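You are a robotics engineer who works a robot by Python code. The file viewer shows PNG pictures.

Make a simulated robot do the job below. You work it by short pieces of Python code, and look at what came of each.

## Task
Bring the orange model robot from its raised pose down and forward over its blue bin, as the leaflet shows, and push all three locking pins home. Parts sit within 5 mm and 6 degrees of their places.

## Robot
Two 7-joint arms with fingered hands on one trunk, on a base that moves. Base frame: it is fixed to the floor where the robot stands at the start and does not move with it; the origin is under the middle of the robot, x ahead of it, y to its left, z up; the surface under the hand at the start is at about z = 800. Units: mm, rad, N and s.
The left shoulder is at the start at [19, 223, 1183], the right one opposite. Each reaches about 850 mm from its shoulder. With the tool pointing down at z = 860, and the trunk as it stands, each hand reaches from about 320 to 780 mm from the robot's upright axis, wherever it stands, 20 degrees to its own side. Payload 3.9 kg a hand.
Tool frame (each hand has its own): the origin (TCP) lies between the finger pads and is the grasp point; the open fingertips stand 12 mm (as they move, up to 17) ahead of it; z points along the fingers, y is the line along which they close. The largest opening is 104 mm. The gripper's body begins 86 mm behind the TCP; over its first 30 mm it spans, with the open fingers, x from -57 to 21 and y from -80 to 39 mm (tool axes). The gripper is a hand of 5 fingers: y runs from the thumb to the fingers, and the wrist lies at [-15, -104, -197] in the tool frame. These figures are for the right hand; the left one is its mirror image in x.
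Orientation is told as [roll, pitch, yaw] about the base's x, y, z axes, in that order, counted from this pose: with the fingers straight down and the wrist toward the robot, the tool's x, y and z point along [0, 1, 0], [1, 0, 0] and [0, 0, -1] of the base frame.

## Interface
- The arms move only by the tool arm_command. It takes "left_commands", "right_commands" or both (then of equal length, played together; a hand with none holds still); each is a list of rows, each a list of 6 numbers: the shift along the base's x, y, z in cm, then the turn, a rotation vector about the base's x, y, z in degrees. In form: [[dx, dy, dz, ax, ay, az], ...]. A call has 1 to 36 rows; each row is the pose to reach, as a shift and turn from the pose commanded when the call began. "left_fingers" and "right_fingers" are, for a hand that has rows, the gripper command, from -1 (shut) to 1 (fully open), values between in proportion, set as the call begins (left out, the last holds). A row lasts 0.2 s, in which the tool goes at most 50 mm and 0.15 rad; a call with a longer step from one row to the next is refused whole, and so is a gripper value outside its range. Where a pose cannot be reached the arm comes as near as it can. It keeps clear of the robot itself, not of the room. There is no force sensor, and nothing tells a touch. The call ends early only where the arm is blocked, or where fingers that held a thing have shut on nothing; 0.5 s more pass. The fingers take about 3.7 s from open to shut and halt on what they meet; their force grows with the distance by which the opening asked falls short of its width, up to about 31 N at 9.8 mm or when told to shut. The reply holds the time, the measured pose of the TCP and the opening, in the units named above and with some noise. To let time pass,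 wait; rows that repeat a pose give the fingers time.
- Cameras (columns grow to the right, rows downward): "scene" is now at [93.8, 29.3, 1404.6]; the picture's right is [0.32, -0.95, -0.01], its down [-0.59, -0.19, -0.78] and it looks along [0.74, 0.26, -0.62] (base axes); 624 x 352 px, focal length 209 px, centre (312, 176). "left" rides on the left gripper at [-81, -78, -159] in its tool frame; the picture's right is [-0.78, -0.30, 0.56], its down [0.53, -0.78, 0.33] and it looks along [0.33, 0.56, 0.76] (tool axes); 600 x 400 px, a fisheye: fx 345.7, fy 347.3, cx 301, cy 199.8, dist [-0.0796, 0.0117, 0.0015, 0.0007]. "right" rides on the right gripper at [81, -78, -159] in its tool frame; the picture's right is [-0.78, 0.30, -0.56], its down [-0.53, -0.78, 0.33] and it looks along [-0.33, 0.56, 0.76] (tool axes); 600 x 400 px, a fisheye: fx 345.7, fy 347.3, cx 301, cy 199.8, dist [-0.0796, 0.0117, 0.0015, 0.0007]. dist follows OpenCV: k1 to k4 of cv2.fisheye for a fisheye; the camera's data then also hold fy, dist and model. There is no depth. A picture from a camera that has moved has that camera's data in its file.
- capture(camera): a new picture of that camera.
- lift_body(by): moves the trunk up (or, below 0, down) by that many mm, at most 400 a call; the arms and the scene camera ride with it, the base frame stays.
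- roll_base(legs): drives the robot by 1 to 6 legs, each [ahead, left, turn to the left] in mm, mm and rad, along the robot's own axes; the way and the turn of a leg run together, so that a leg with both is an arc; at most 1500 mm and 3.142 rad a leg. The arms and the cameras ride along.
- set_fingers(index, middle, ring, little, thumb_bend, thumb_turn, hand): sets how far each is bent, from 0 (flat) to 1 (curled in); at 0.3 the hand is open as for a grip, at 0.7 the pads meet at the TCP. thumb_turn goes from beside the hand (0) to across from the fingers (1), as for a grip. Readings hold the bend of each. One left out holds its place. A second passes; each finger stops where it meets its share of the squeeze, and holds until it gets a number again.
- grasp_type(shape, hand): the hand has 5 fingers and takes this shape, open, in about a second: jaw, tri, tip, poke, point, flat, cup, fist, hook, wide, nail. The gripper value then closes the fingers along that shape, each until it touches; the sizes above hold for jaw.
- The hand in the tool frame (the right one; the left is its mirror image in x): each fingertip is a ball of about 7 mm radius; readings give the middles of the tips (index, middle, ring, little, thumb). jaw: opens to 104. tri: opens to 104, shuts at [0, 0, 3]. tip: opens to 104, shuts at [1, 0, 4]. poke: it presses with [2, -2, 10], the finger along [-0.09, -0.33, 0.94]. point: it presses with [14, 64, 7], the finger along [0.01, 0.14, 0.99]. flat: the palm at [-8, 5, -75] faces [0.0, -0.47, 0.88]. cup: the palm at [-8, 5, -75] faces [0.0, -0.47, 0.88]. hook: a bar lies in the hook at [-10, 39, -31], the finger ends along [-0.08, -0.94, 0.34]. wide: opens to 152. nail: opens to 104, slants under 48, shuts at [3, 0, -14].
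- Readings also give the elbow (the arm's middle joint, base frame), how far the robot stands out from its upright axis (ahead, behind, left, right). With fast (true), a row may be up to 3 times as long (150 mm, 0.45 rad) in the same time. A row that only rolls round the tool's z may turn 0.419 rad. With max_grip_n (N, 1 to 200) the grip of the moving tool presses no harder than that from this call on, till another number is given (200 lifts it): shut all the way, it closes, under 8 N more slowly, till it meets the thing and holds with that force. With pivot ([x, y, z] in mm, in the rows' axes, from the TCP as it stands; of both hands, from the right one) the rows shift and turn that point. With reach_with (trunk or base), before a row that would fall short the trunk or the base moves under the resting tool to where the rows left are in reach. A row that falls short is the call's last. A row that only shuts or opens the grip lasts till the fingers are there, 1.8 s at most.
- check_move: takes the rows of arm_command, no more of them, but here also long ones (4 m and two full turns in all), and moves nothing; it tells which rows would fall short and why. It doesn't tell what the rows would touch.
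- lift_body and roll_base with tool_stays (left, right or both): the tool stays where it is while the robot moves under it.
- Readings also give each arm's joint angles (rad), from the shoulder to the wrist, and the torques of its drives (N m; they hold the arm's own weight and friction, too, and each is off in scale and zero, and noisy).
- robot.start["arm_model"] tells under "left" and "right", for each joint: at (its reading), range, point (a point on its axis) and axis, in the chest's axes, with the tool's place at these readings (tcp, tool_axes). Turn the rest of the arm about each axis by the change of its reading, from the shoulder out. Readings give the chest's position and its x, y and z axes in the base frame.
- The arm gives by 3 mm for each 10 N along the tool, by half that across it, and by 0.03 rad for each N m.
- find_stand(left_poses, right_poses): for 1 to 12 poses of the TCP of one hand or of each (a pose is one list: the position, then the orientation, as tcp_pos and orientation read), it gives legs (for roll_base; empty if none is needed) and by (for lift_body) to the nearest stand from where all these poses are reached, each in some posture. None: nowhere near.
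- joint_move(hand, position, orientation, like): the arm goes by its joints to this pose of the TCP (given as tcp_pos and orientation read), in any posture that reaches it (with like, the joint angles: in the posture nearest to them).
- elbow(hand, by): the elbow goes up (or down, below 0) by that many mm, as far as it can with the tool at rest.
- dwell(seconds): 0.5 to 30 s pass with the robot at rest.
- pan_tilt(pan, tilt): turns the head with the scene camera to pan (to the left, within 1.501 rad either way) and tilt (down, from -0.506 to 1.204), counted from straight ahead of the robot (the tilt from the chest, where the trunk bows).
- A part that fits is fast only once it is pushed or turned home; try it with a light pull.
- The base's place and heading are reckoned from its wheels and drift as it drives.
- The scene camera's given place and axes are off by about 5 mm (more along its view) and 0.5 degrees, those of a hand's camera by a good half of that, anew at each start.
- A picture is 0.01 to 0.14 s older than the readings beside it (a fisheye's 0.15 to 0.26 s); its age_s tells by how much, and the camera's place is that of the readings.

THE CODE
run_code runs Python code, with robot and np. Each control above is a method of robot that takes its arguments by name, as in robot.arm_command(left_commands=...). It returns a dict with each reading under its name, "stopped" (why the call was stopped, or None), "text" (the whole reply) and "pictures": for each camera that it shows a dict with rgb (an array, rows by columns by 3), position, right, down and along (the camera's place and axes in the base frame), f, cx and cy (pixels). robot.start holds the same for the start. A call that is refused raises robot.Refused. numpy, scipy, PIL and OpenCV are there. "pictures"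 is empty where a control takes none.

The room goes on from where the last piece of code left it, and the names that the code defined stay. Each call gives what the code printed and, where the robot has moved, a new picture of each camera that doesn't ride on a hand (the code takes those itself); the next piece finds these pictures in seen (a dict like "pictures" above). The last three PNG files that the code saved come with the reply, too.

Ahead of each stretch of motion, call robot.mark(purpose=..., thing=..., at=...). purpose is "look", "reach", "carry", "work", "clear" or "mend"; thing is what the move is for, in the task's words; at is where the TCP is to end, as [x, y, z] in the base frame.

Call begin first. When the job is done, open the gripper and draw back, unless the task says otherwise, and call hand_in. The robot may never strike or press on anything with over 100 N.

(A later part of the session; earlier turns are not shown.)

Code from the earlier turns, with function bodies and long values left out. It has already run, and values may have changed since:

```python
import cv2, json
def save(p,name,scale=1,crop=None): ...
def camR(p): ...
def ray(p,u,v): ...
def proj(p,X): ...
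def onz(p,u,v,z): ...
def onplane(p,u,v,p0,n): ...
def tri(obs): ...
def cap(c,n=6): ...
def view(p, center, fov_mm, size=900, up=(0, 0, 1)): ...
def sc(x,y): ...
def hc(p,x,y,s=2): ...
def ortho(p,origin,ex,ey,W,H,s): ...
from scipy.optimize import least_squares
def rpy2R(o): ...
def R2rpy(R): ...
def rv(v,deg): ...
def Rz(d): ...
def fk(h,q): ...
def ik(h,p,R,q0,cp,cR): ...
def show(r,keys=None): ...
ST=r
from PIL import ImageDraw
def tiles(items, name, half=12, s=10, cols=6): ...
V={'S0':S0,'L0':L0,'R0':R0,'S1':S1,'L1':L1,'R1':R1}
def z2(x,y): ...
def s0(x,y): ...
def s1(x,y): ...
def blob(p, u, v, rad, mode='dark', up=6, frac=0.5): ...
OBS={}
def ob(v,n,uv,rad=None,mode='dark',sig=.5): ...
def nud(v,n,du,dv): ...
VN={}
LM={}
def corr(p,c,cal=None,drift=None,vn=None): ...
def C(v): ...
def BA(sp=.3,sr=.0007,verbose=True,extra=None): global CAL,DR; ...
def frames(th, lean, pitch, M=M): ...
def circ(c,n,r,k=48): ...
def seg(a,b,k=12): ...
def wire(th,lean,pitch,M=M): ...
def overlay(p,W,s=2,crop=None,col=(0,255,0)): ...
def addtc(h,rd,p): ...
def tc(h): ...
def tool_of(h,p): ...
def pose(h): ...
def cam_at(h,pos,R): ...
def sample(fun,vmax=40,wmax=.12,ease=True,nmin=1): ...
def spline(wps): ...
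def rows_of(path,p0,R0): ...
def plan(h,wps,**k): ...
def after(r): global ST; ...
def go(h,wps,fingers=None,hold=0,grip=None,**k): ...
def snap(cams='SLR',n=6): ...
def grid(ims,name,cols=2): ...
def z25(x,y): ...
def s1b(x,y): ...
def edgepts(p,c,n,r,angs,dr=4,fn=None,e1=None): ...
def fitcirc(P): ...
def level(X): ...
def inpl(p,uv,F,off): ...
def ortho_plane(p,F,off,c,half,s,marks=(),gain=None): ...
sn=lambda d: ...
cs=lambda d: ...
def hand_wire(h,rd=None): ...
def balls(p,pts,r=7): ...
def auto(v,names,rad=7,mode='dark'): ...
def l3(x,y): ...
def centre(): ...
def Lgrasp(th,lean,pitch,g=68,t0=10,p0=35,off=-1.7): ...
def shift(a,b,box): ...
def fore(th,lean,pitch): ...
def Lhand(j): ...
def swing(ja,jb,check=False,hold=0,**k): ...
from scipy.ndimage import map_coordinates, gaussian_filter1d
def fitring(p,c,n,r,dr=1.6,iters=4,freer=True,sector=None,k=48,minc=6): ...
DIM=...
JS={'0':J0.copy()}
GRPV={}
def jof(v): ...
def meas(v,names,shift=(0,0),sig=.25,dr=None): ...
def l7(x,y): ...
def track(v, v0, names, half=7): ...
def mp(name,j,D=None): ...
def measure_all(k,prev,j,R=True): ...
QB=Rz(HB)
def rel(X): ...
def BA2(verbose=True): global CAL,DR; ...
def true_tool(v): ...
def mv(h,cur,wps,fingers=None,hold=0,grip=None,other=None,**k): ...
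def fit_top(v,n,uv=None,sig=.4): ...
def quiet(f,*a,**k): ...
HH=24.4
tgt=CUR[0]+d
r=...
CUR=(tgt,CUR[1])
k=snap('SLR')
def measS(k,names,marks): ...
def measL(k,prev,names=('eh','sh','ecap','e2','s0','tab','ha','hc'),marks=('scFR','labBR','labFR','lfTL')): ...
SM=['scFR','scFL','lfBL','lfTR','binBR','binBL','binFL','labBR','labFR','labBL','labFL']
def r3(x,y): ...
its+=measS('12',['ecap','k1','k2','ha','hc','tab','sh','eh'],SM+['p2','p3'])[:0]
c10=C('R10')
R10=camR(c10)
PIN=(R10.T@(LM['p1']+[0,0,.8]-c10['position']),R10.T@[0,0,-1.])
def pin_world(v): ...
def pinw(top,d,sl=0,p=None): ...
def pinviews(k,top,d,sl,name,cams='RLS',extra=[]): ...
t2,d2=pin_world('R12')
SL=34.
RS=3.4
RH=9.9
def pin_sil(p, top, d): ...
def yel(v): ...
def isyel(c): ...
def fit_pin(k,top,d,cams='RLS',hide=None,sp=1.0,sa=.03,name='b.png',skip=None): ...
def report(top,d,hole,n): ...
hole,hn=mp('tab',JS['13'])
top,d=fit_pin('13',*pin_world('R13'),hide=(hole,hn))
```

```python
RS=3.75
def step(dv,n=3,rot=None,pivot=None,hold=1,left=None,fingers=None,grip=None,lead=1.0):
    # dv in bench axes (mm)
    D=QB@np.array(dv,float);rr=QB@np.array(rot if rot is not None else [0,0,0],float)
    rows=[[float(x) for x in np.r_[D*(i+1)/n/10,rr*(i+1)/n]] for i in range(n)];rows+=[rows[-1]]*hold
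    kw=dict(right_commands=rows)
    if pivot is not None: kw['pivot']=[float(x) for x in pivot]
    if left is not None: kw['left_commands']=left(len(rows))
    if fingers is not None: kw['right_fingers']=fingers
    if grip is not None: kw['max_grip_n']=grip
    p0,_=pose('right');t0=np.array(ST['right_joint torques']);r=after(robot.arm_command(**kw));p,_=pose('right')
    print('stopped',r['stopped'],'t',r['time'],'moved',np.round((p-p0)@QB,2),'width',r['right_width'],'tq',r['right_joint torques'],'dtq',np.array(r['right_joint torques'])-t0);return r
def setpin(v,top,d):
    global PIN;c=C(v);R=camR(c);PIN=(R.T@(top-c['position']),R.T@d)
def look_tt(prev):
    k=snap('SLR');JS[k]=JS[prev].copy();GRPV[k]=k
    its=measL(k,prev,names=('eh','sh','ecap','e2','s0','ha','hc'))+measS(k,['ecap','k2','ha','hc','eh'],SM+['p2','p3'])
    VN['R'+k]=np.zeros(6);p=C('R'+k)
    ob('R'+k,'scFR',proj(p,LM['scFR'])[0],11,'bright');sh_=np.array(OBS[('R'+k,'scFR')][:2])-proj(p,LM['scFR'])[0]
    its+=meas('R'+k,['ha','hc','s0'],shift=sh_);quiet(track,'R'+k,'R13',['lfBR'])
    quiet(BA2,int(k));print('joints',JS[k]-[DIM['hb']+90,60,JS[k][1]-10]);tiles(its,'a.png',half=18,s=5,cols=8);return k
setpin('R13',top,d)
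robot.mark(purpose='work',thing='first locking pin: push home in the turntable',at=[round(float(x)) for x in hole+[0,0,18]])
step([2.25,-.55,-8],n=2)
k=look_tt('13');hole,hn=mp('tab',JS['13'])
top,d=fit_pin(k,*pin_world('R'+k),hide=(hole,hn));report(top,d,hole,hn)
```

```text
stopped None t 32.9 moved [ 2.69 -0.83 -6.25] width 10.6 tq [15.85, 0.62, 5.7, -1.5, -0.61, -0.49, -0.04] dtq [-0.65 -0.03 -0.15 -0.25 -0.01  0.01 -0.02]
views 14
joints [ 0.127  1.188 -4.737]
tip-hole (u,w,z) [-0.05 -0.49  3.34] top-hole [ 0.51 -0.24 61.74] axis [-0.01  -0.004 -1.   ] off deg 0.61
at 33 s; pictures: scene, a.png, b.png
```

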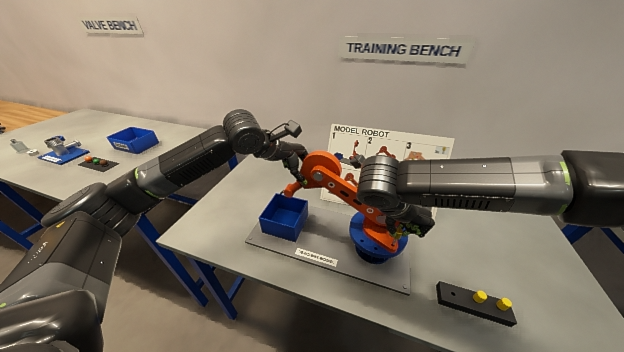

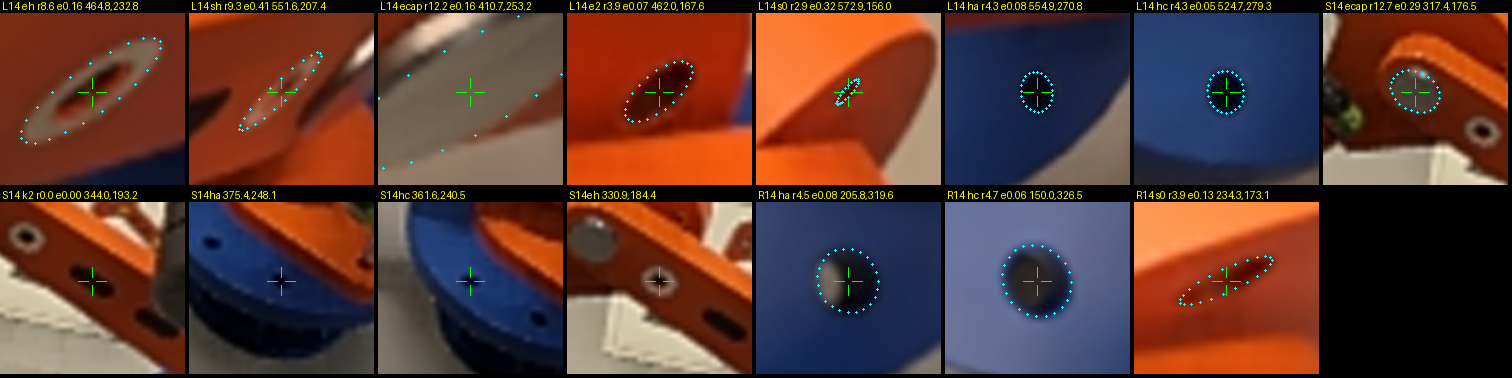

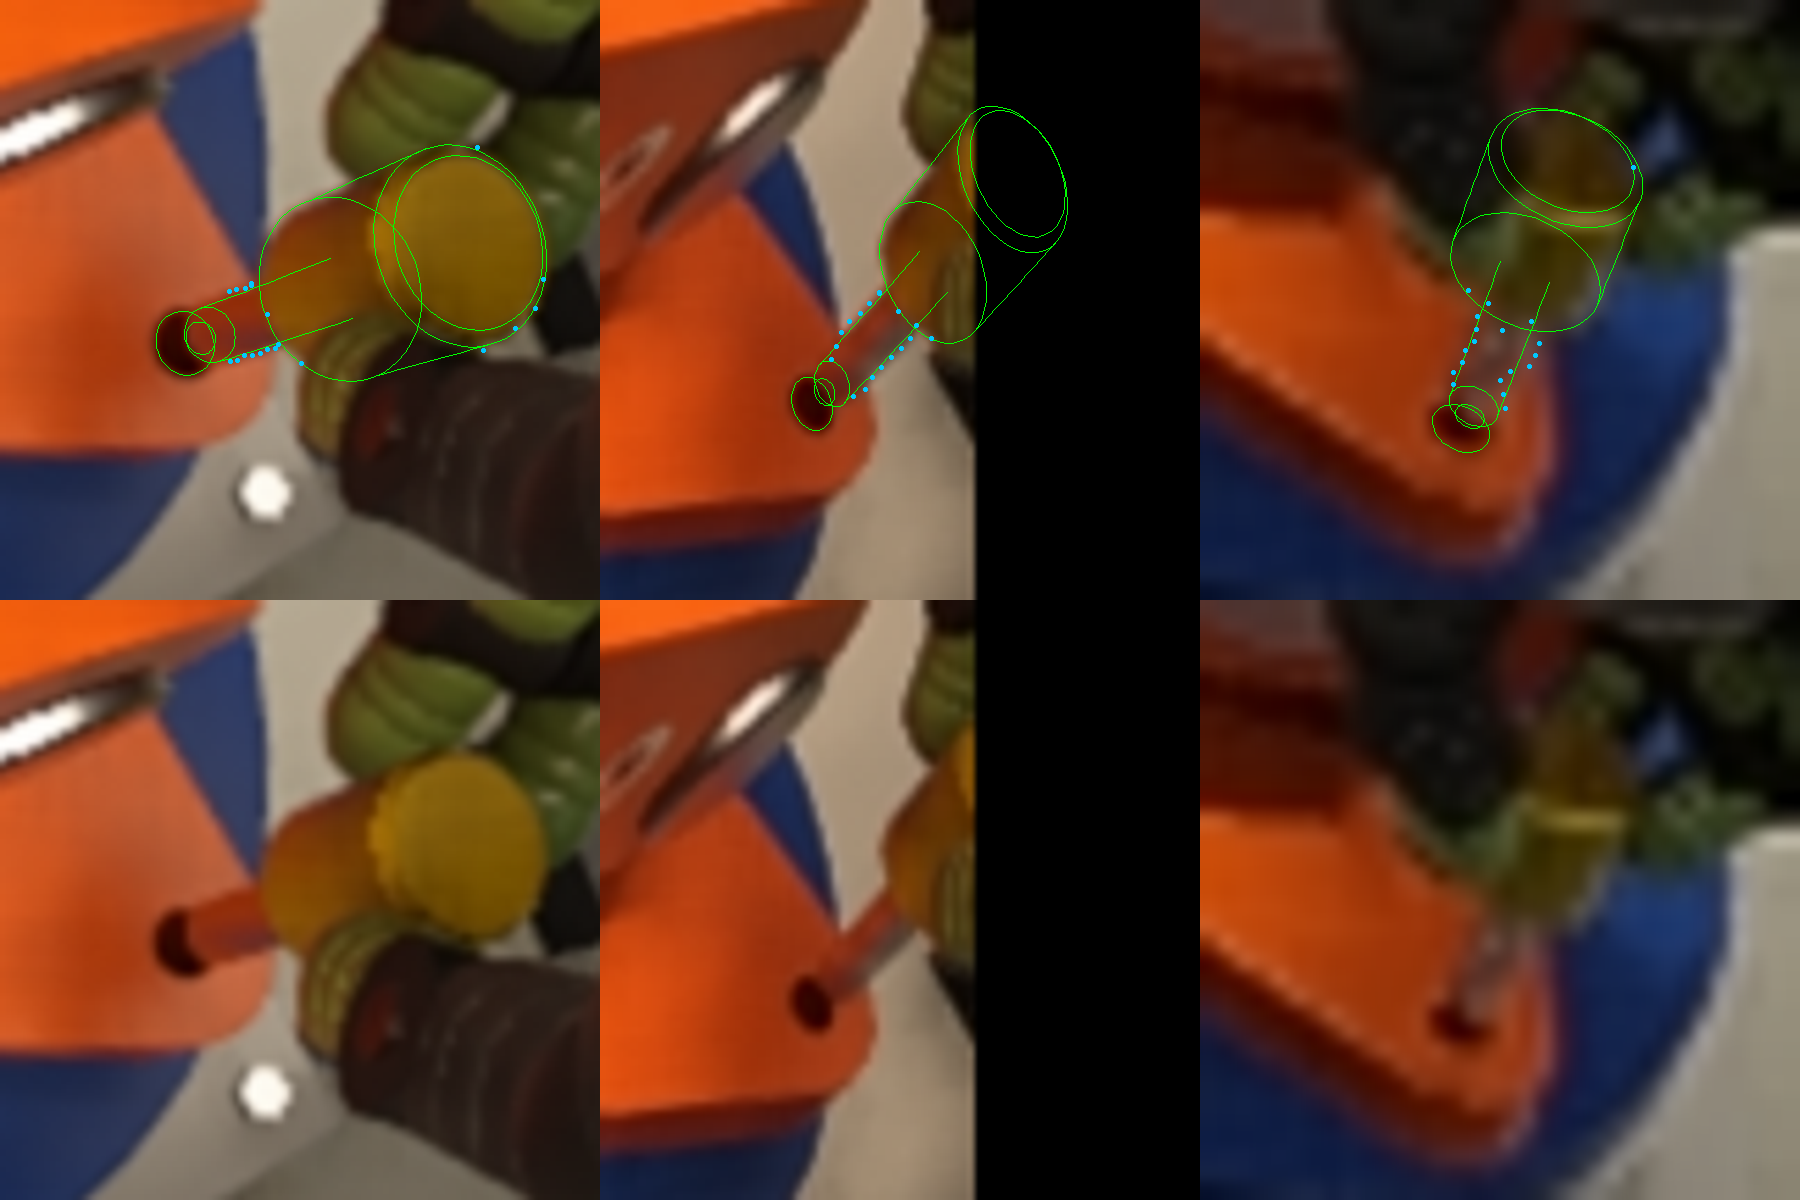

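```python
def steps(pts,hold=1,left=None,fingers=None,grip=None):
    rows=[[float(x) for x in np.r_[QB@np.array(p[:3],float)/10,QB@np.array(p[3:] if len(p)>3 else [0,0,0],float)]] for p in pts];rows+=[rows[-1]]*hold
    kw=dict(right_commands=rows)
    if left is not None: kw['left_commands']=left(len(rows))
    if fingers is not None: kw['right_fingers']=fingers
    if grip is not None: kw['max_grip_n']=grip
    p0,_=pose('right');t0=np.array(ST['right_joint torques']);r=after(robot.arm_command(**kw));p,_=pose('right')
    print('stopped',r['stopped'],'t',r['time'],'moved',np.round((p-p0)@QB,2),'width',r['right_width'],'tq',r['right_joint torques'],'dtq',np.array(r['right_joint torques'])-t0);return r
steps([(0,.4,-1.5),(-.05,.4,-4.5),(-.1,.4,-8),(-.15,.4,-12),(-.2,.4,-16)],hold=0)
k=look_tt('14')
top,d=fit_pin(k,*pin_world('R'+k),hide=(hole,hn));report(top,d,hole,hn);print(shift(V['R14'],V['R'+k],(285,240,322,280)))
```

```text
stopped None t 34.4 moved [ -0.39   0.64 -17.12] width 10.6 tq [15.89, -0.11, 5.69, -0.57, -0.62, -0.66, 0.05] dtq [ 0.04 -0.73 -0.01  0.93 -0.01 -0.17  0.09]
views 15
joints [ 0.257  1.162 -4.501]
tip-hole (u,w,z) [ -0.41  -0.06 -12.96] top-hole [ 1.25  0.02 45.42] axis [-0.028 -0.001 -1.   ] off deg 1.63
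(array([ 0.85, -0.21], dtype=float32), 0.459)
at 34 s; pictures: scene, a.png, b.png
```

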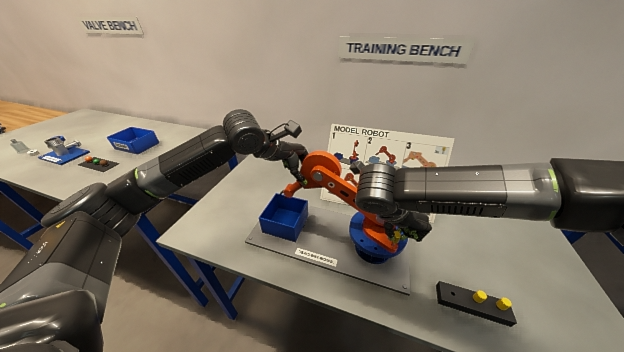

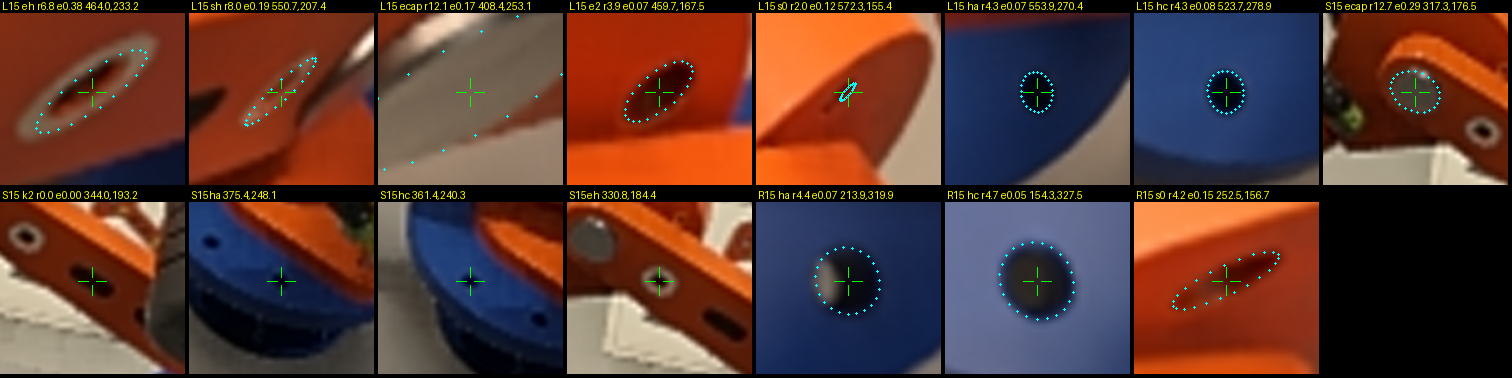

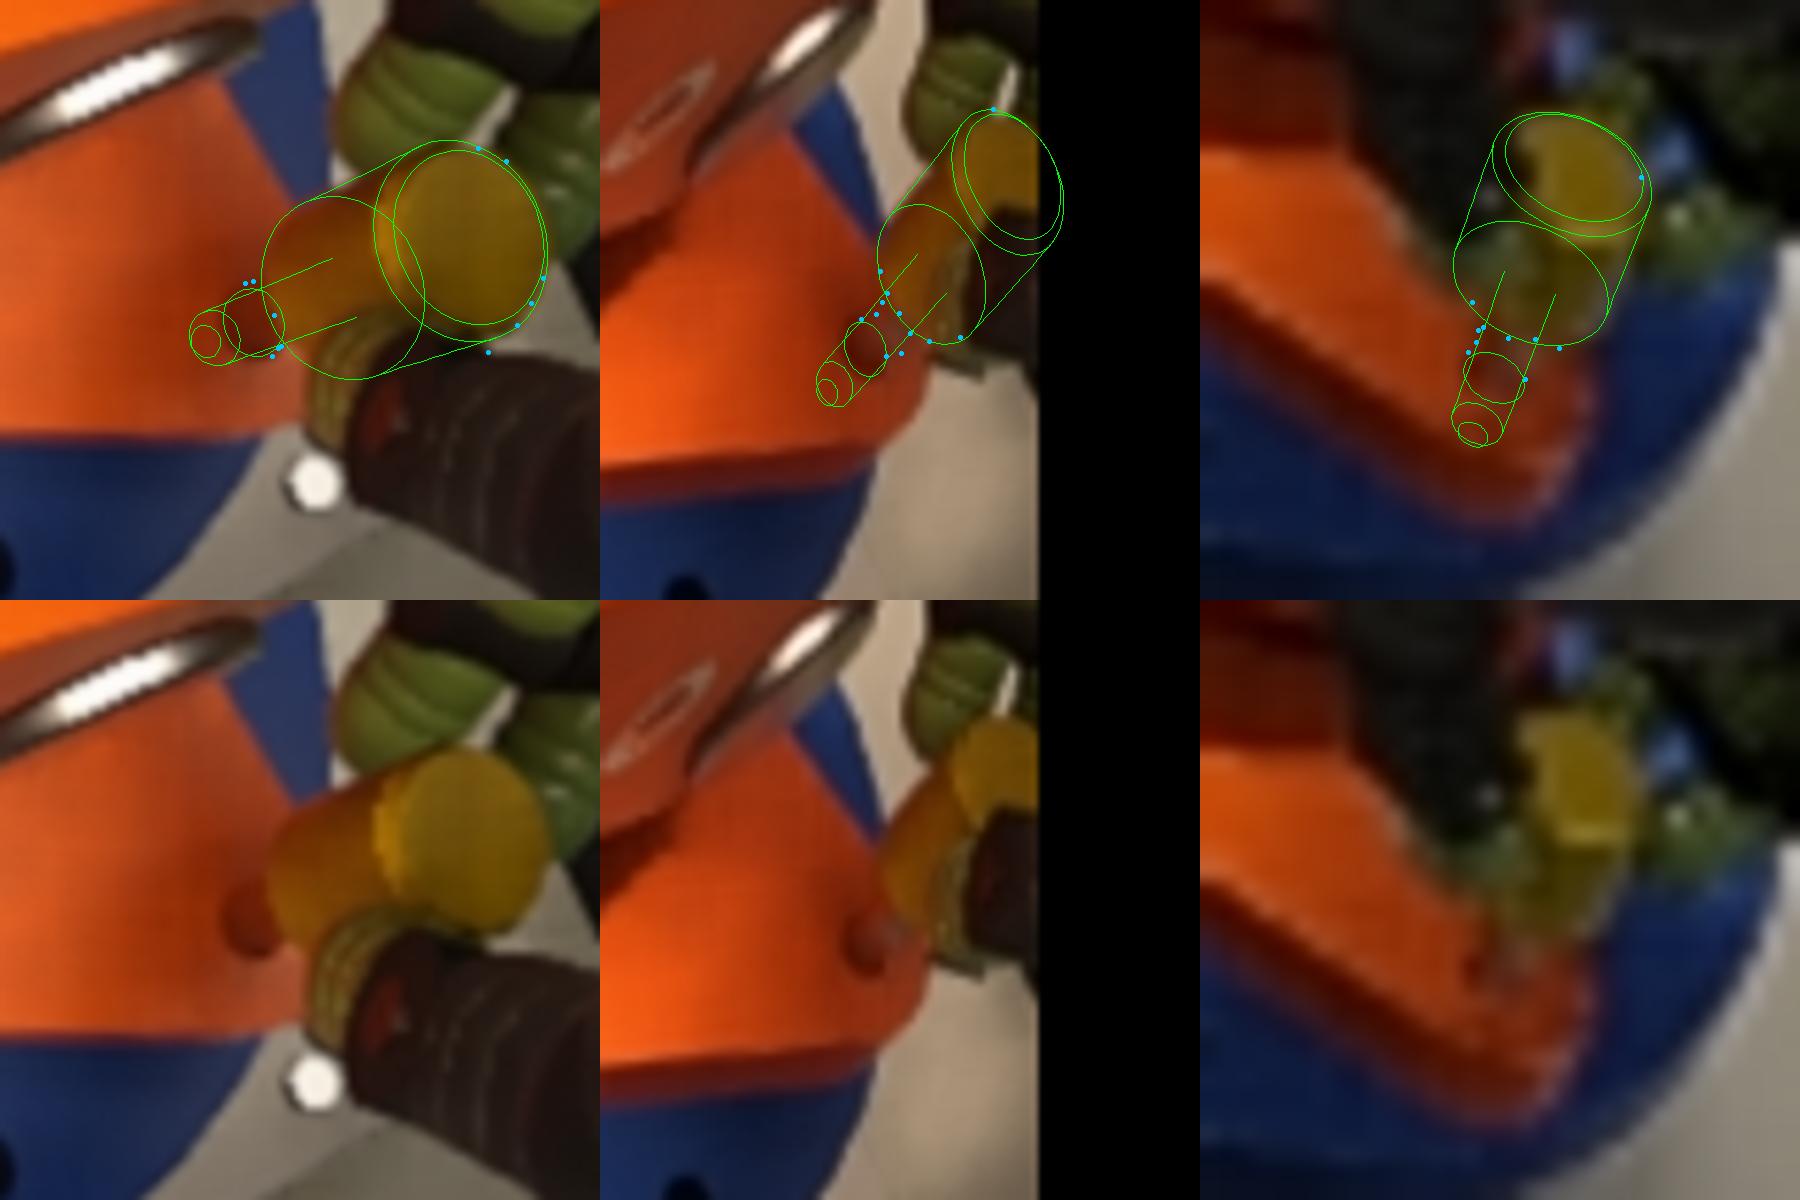

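```python
for kk in (('L15','eh'),('L15','s0'),('L14','s0')): OBS.pop(kk,None)
steps([(-.4,0,-3),(-.6,0,-6.5),(-.7,0,-11),(-.7,0,-15.5),(-.7,0,-19.5),(-.7,0,-22.5)],hold=1)
k=look_tt('14')
top,d=fit_pin(k,*pin_world('R'+k),hide=(hole,hn));report(top,d,hole,hn);report(*pin_world('R'+k),hole,hn)
```

```text
stopped None t 35.9 moved [ -0.37  -0.78 -20.47] width 10.6 tq [15.79, 1.3, 4.76, -1.12, -0.77, -0.71, 0.04] dtq [-0.1   1.41 -0.93 -0.55 -0.15 -0.05 -0.01]
views 16
joints [ 0.319  1.191 -5.033]
tip-hole (u,w,z) [  1.4   -0.94 -34.69] top-hole [ 0.75 -0.7  23.71] axis [ 0.011 -0.004 -1.   ] off deg 0.68
tip-hole (u,w,z) [  0.12  -0.59 -34.33] top-hole [ 0.31 -0.87 24.07] axis [-0.003  0.005 -1.   ] off deg 0.33
at 36 s; pictures: scene, a.png, b.png
```

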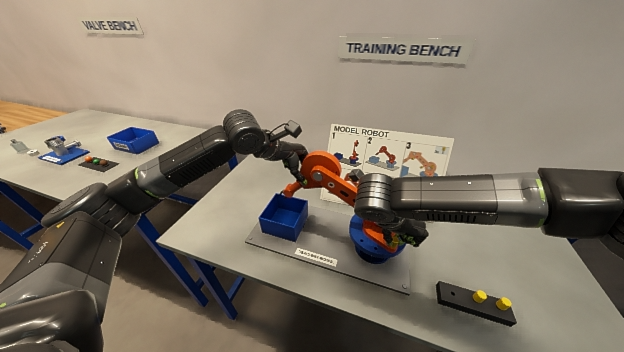

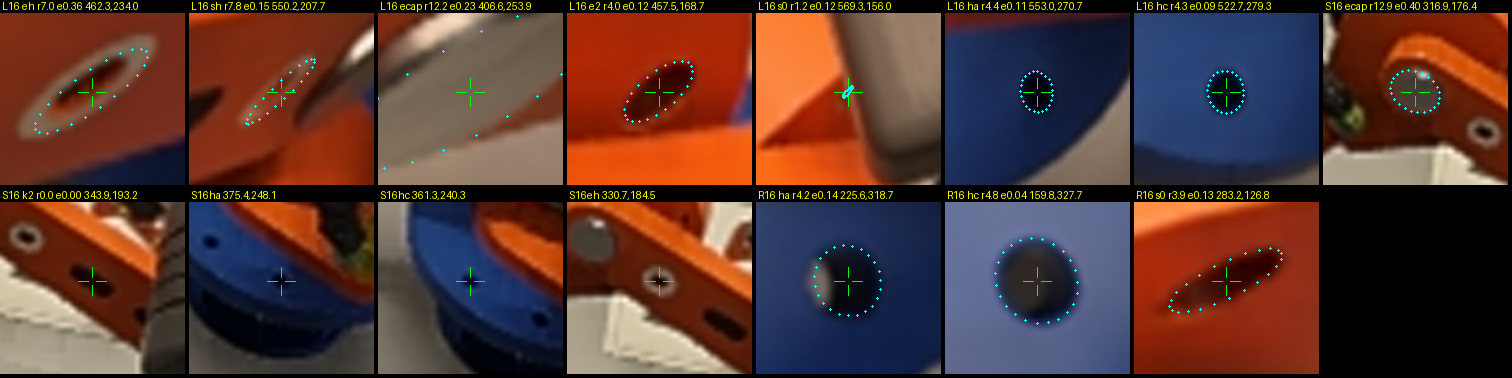

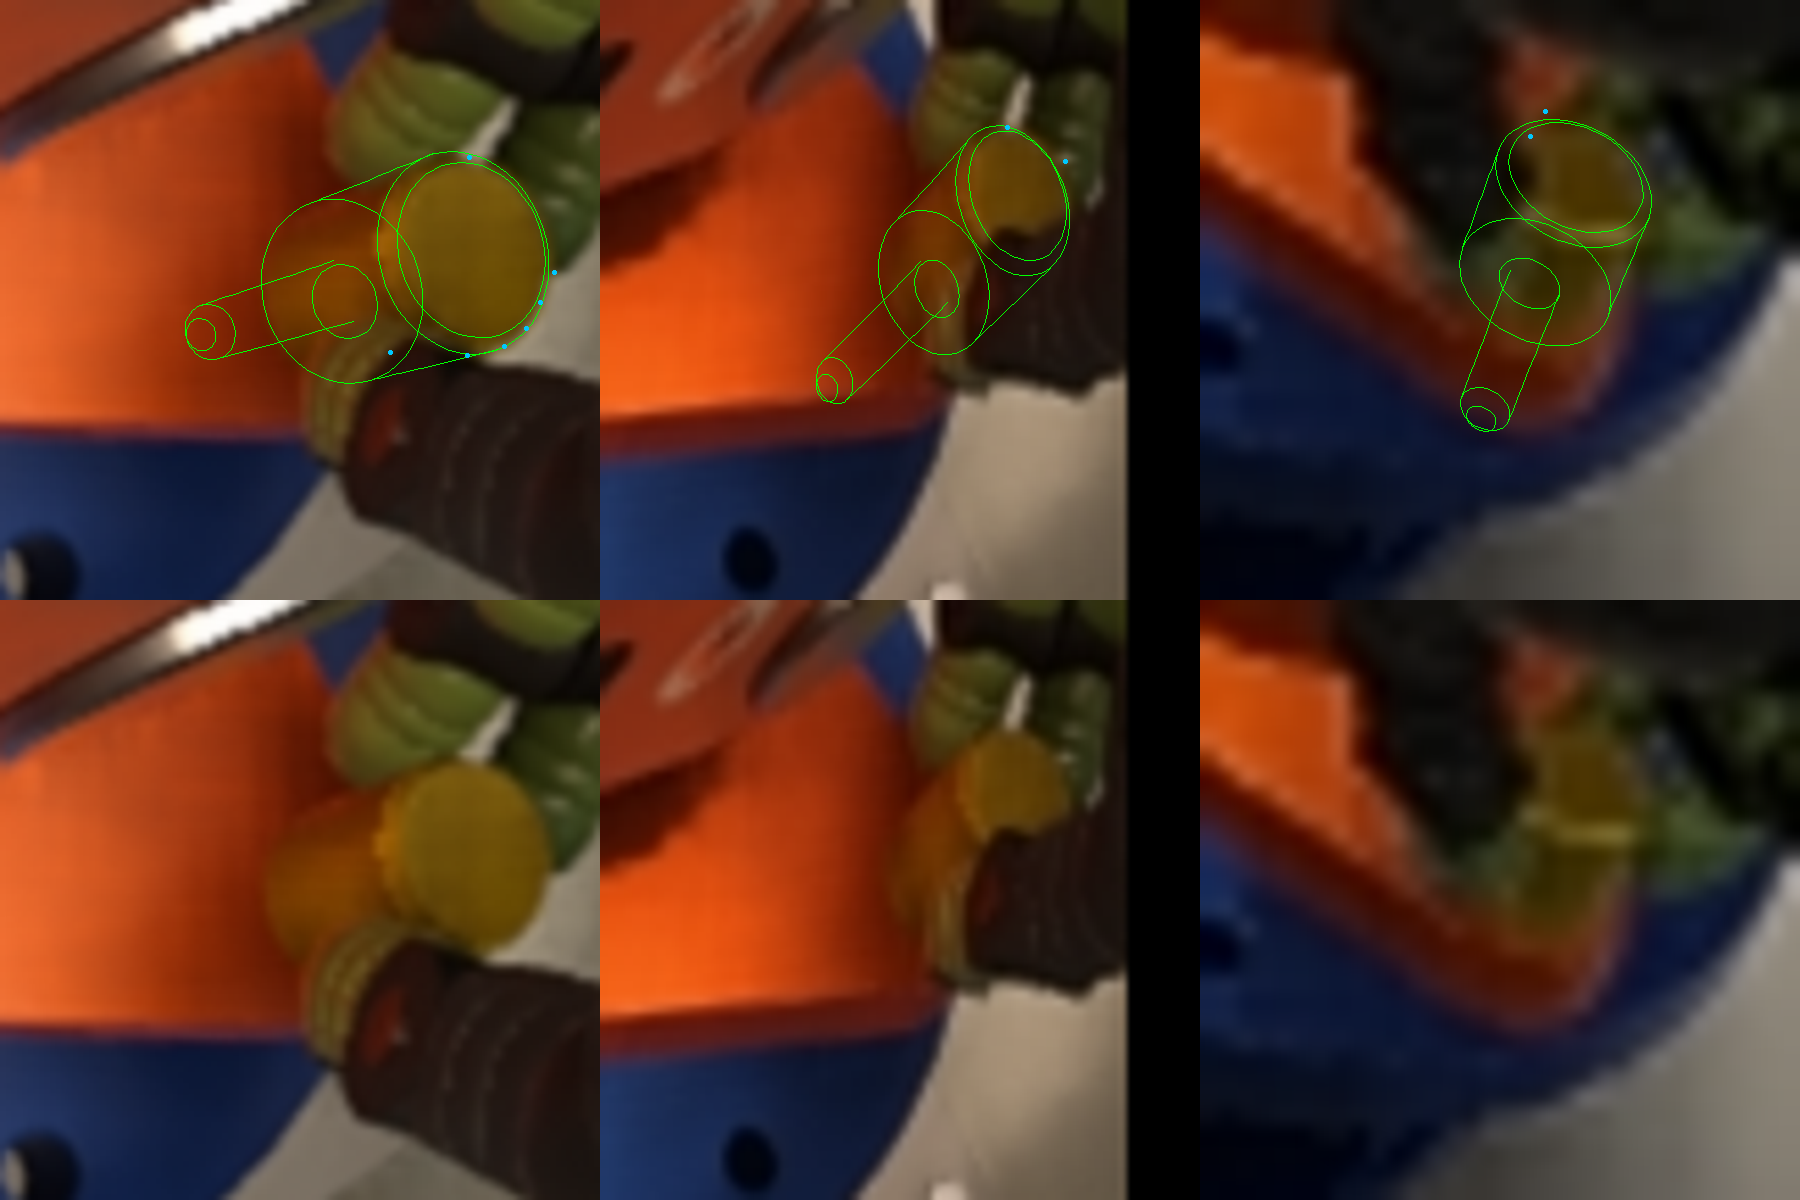

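```python
for kk in (('L16','eh'),('L16','s0')): OBS.pop(kk,None)
def look_tt(prev):
    k=snap('SLR');JS[k]=JS[prev].copy();GRPV[k]=k
    its=measL(k,prev,names=('ecap','e2','ha','hc'))+measS(k,['ecap','k2','ha','hc','eh'],SM+['p2','p3'])
    VN['R'+k]=np.zeros(6);p=C('R'+k)
    its+=meas('R'+k,['ha','hc','s0']);quiet(track,'R'+k,'R13',['lfBR'])
    quiet(BA2,int(k));print('joints',JS[k]-[DIM['hb']+90,60,JS[k][1]-10]);return k
def jacT(h,rd):
    q=np.array(rd[h+'_joint angles']);p,R,_=fk(h,q);J=np.array([(fk(h,q+1e-5*np.eye(7)[i])[0]-p)/1e-5/1000 for i in range(7)]);return J@np.array(rd['chest axes'])@QB
print(jacT('right',ST).T)
steps([(0,.3,-2),(0,.4,-4)],hold=1)
k=look_tt('16')
top,d=fit_pin(k,*pin_world('R'+k),hide=(hole,hn));report(top,d,hole,hn);report(*pin_world('R'+k),hole,hn)
```

```text
[[ 0.24   0.156  0.016 -0.298 -0.209  0.017  0.035]
 [ 0.002 -0.383  0.318  0.078 -0.01   0.21   0.012]
 [ 0.443  0.032  0.242 -0.067 -0.078 -0.073  0.009]]
stopped None t 36.7 moved [ 0.12  1.44 -0.89] width 10.8 tq [12.61, -0.56, 3.84, -1.21, -0.45, 0.18, 0.01] dtq [-3.18 -1.86 -0.92 -0.09  0.32  0.89 -0.03]
views 17
joints [ 0.202  1.206 -5.385]
tip-hole (u,w,z) [  1.71  -0.37 -34.42] top-hole [ 1.09 -0.34 23.98] axis [ 0.011 -0.001 -1.   ] off deg 0.6
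tip-hole (u,w,z) [  0.64  -0.33 -35.07] top-hole [ 0.49 -0.4  23.32] axis [ 0.003  0.001 -1.   ] off deg 0.16
at 37 s; pictures: scene, b.png
```

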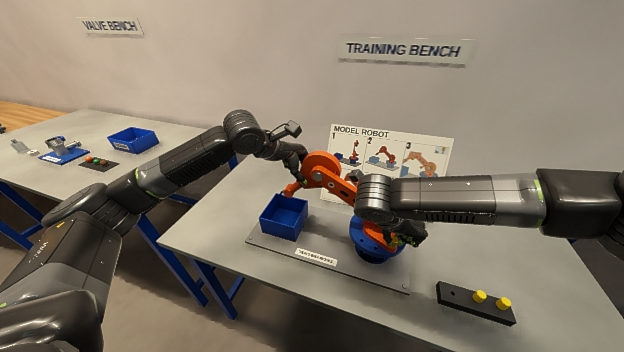

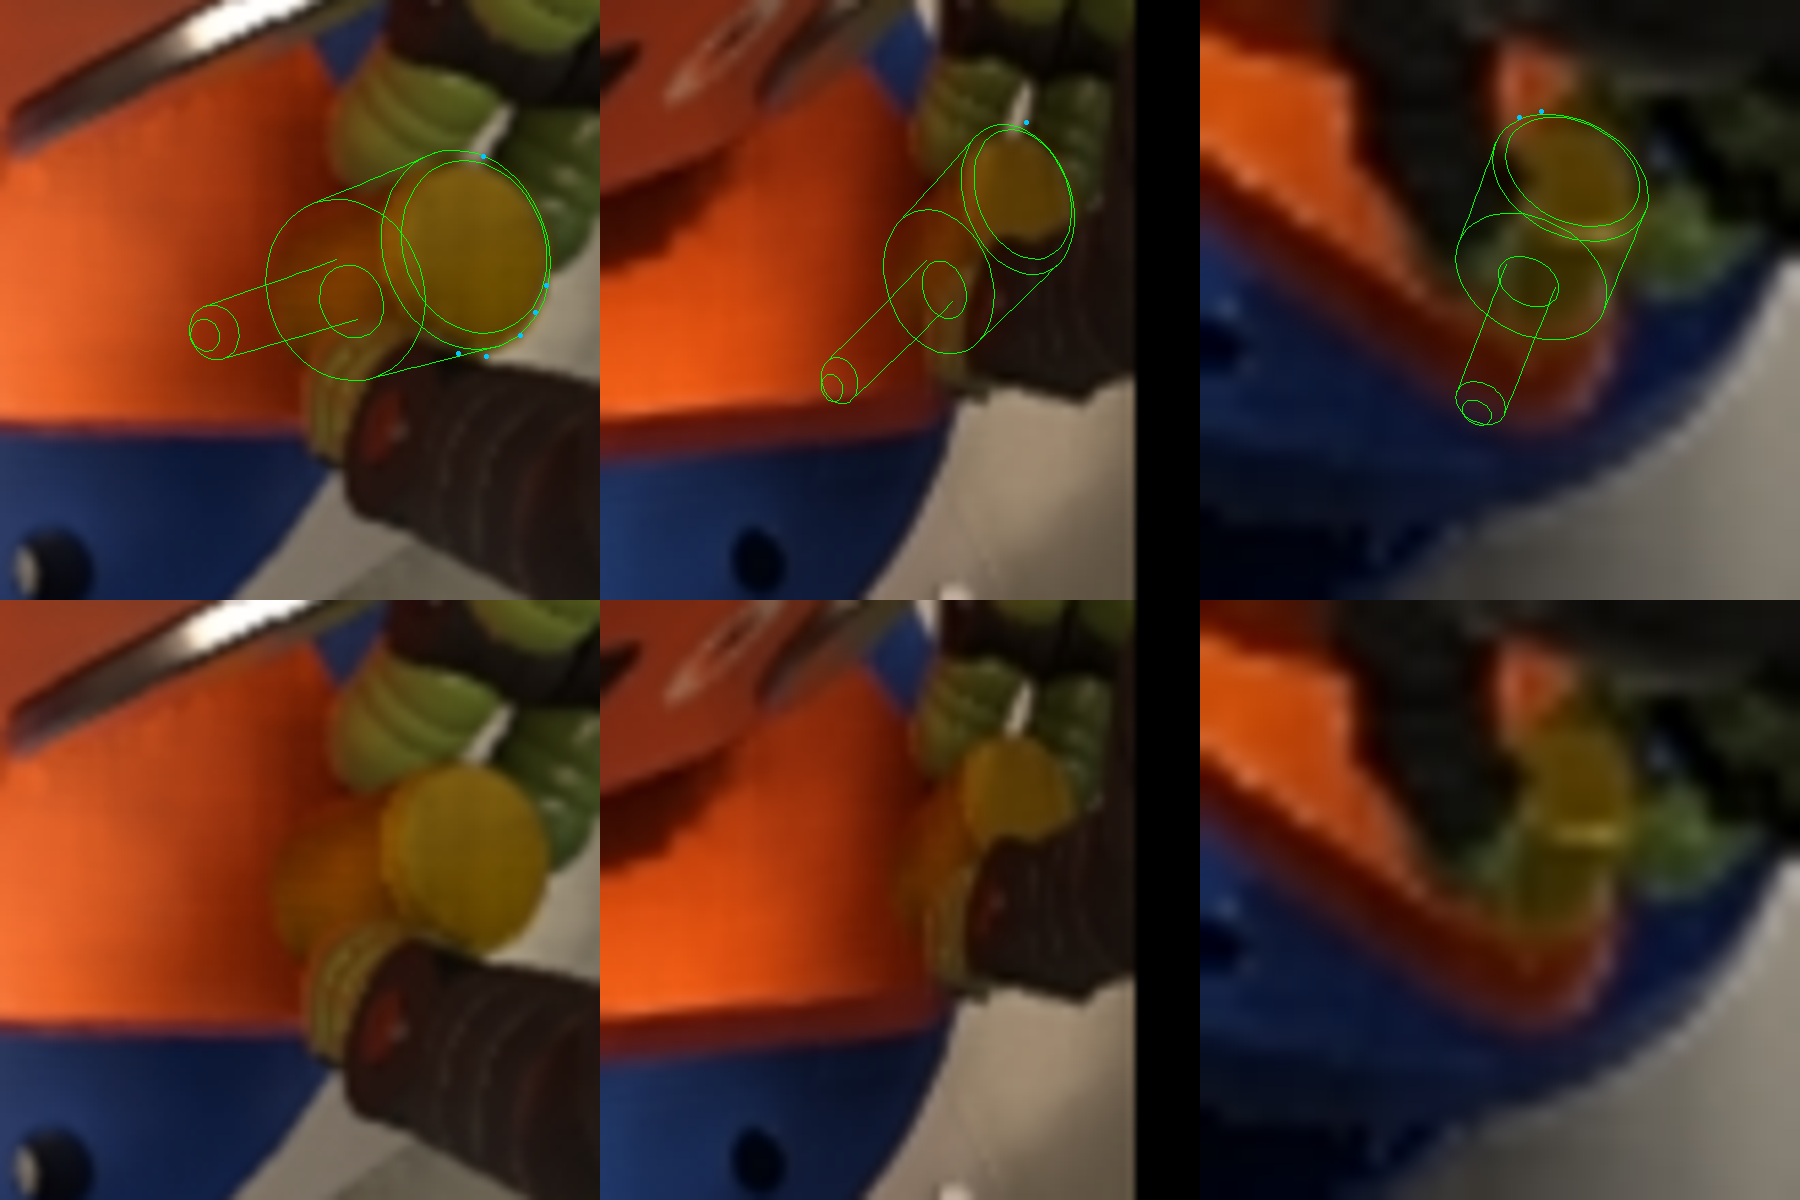

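```python
steps([(0,0,4),(0,0,8)],hold=1)
k=look_tt('17')
top,d=fit_pin(k,*pin_world('R'+k),hide=(hole,hn));report(top,d,hole,hn);report(*pin_world('R'+k),hole,hn)
grid([overlay(C('L'+kk),pinw(hole+[0,0,24],[0,0,-1]),10,(550,205,600,255)) for kk in ('16','17',k)],'a.png',3)
```

```text
stopped None t 37.6 moved [ 0.33 -0.8   5.47] width 10.7 tq [16.61, 0.78, 5.69, -1.38, -0.86, -0.82, 0.01] dtq [ 4.    1.34  1.85 -0.17 -0.41 -1.    0.  ]
views 18
joints [ 0.183  1.208 -5.153]
tip-hole (u,w,z) [  1.03   0.16 -31.67] top-hole [ 0.86  0.17 26.73] axis [ 0.003 -0.    -1.   ] off deg 0.16
tip-hole (u,w,z) [  0.84  -0.24 -30.94] top-hole [ 0.85 -0.49 27.46] axis [-0.     0.004 -1.   ] off deg 0.24
at 38 s; pictures: scene, b.png, a.png
```

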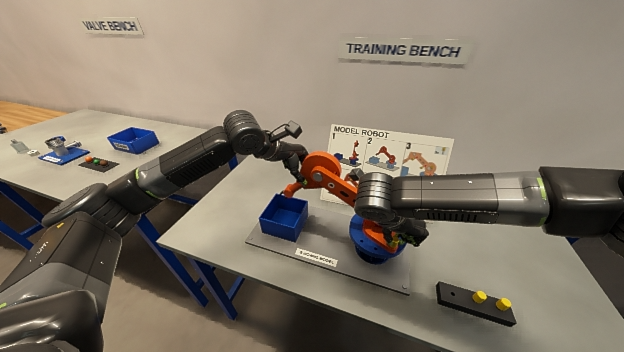

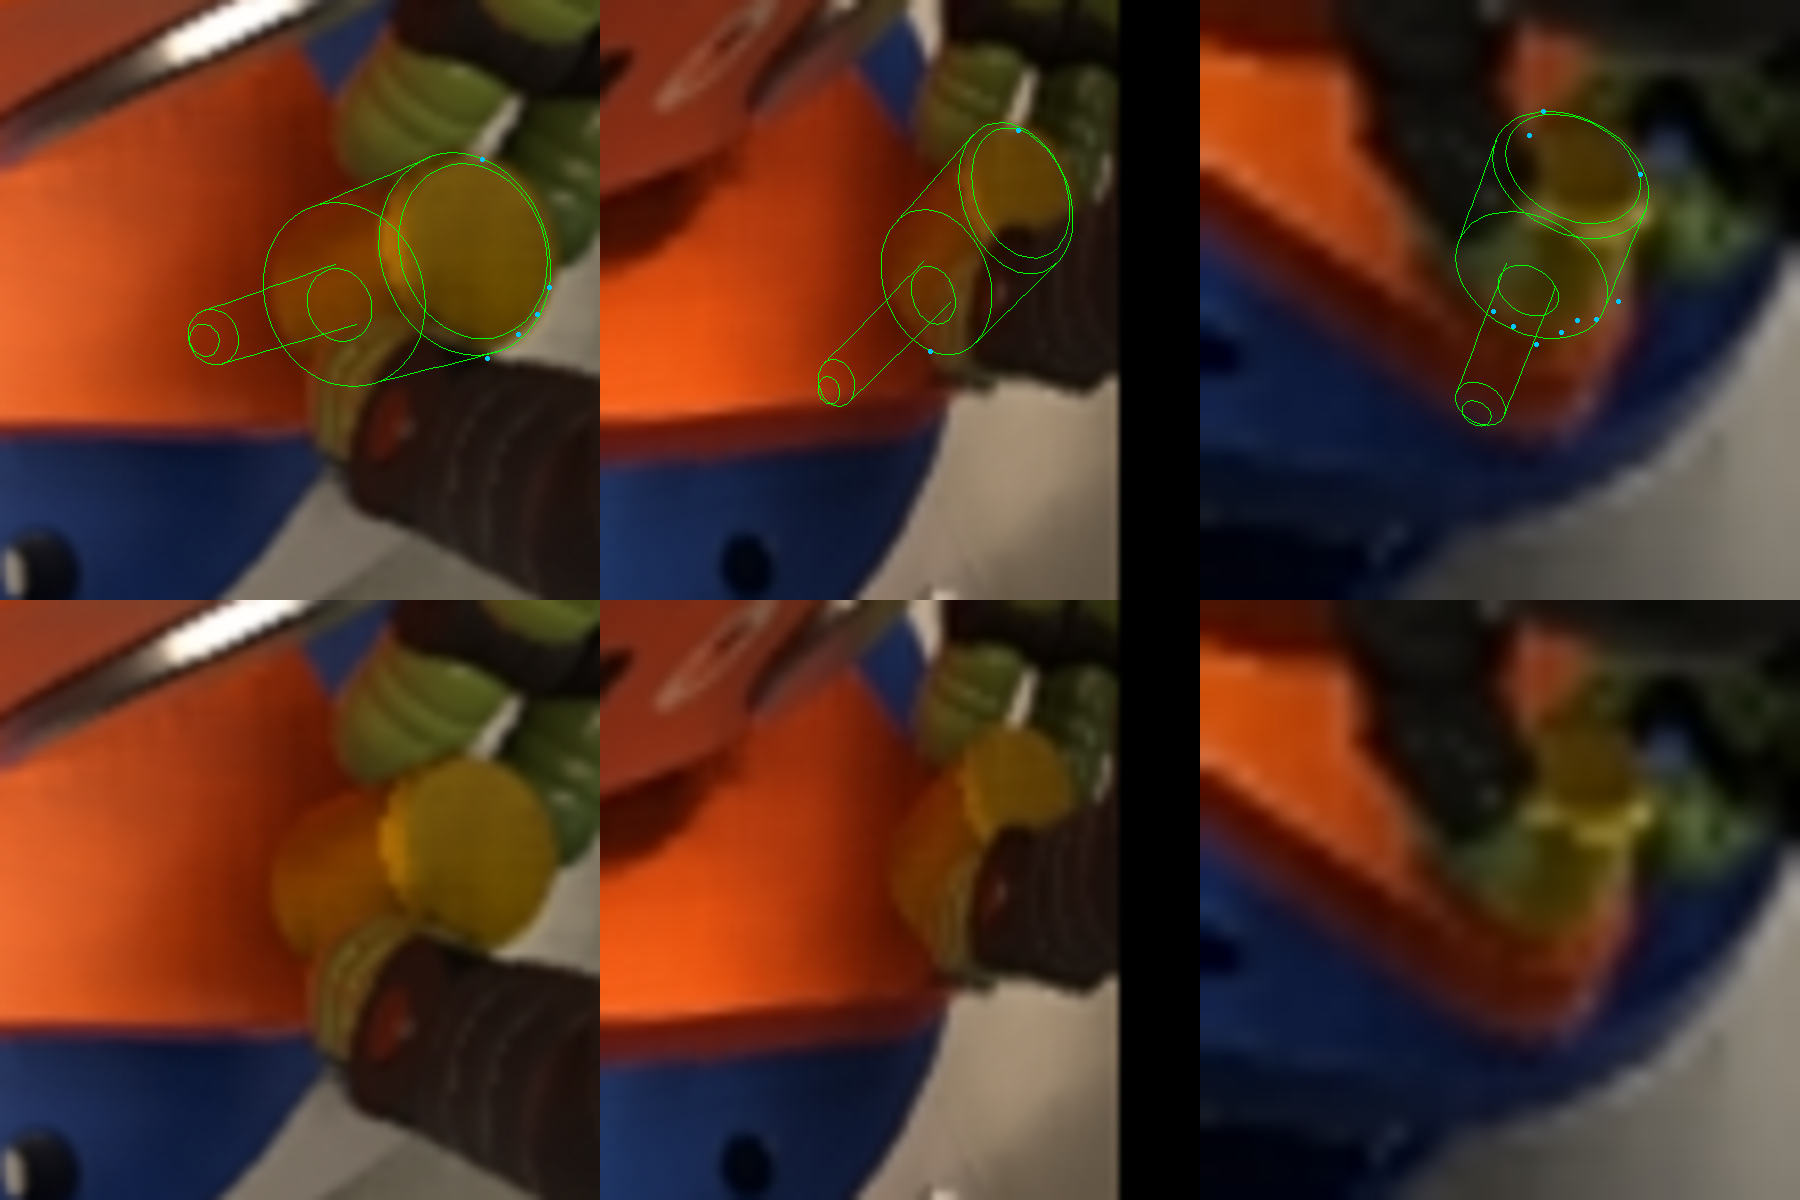

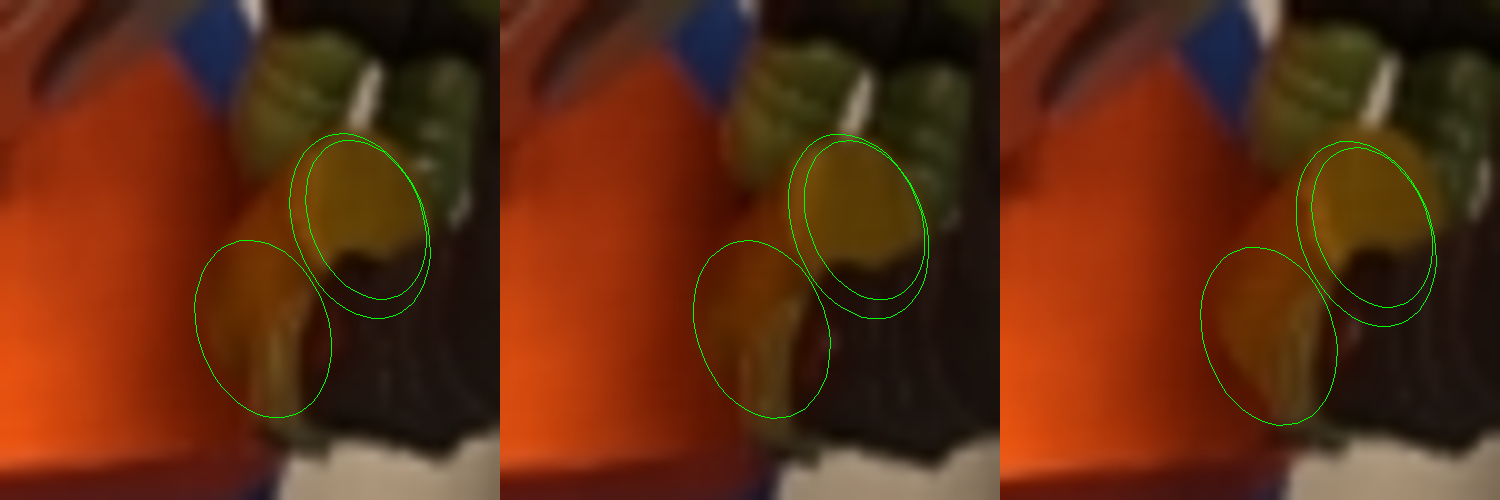

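```python
steps([(-.4,0,-4),(-.5,0,-8),(-.5,0,-11),(-.5,0,-14)],hold=1,grip=28)
k=look_tt('17')
top,d=fit_pin(k,hole+[0,0,24],np.array([0,0,-1.]),hide=(hole,hn));report(top,d,hole,hn);report(*pin_world('R'+k),hole,hn)
grid([overlay(C('L'+kk),pinw(hole+[0,0,24],[0,0,-1]),10,(550,205,600,255)) for kk in ('17','18',k)]+[overlay(C('R'+kk),pinw(hole+[0,0,24],[0,0,-1]),500/80,(250,222,330,302)) for kk in ('17','18',k)],'a.png',3)
```

```text
stopped None t 39.0 moved [-0.32  2.31 -6.83] width 9.1 tq [9.1, 1.92, 0.43, -0.24, 0.42, 0.17, -0.12] dtq [-7.51  1.14 -5.26  1.14  1.28  0.99 -0.13]
views 19
joints [ 0.503  1.217 -5.807]
tip-hole (u,w,z) [ -0.09  -0.31 -34.77] top-hole [ 0.47 -0.19 23.63] axis [-0.009 -0.002 -1.   ] off deg 0.56
tip-hole (u,w,z) [  0.48   1.6  -36.87] top-hole [ 0.06  1.26 21.53] axis [ 0.007  0.006 -1.   ] off deg 0.53
at 39 s; pictures: scene, b.png, a.png
```

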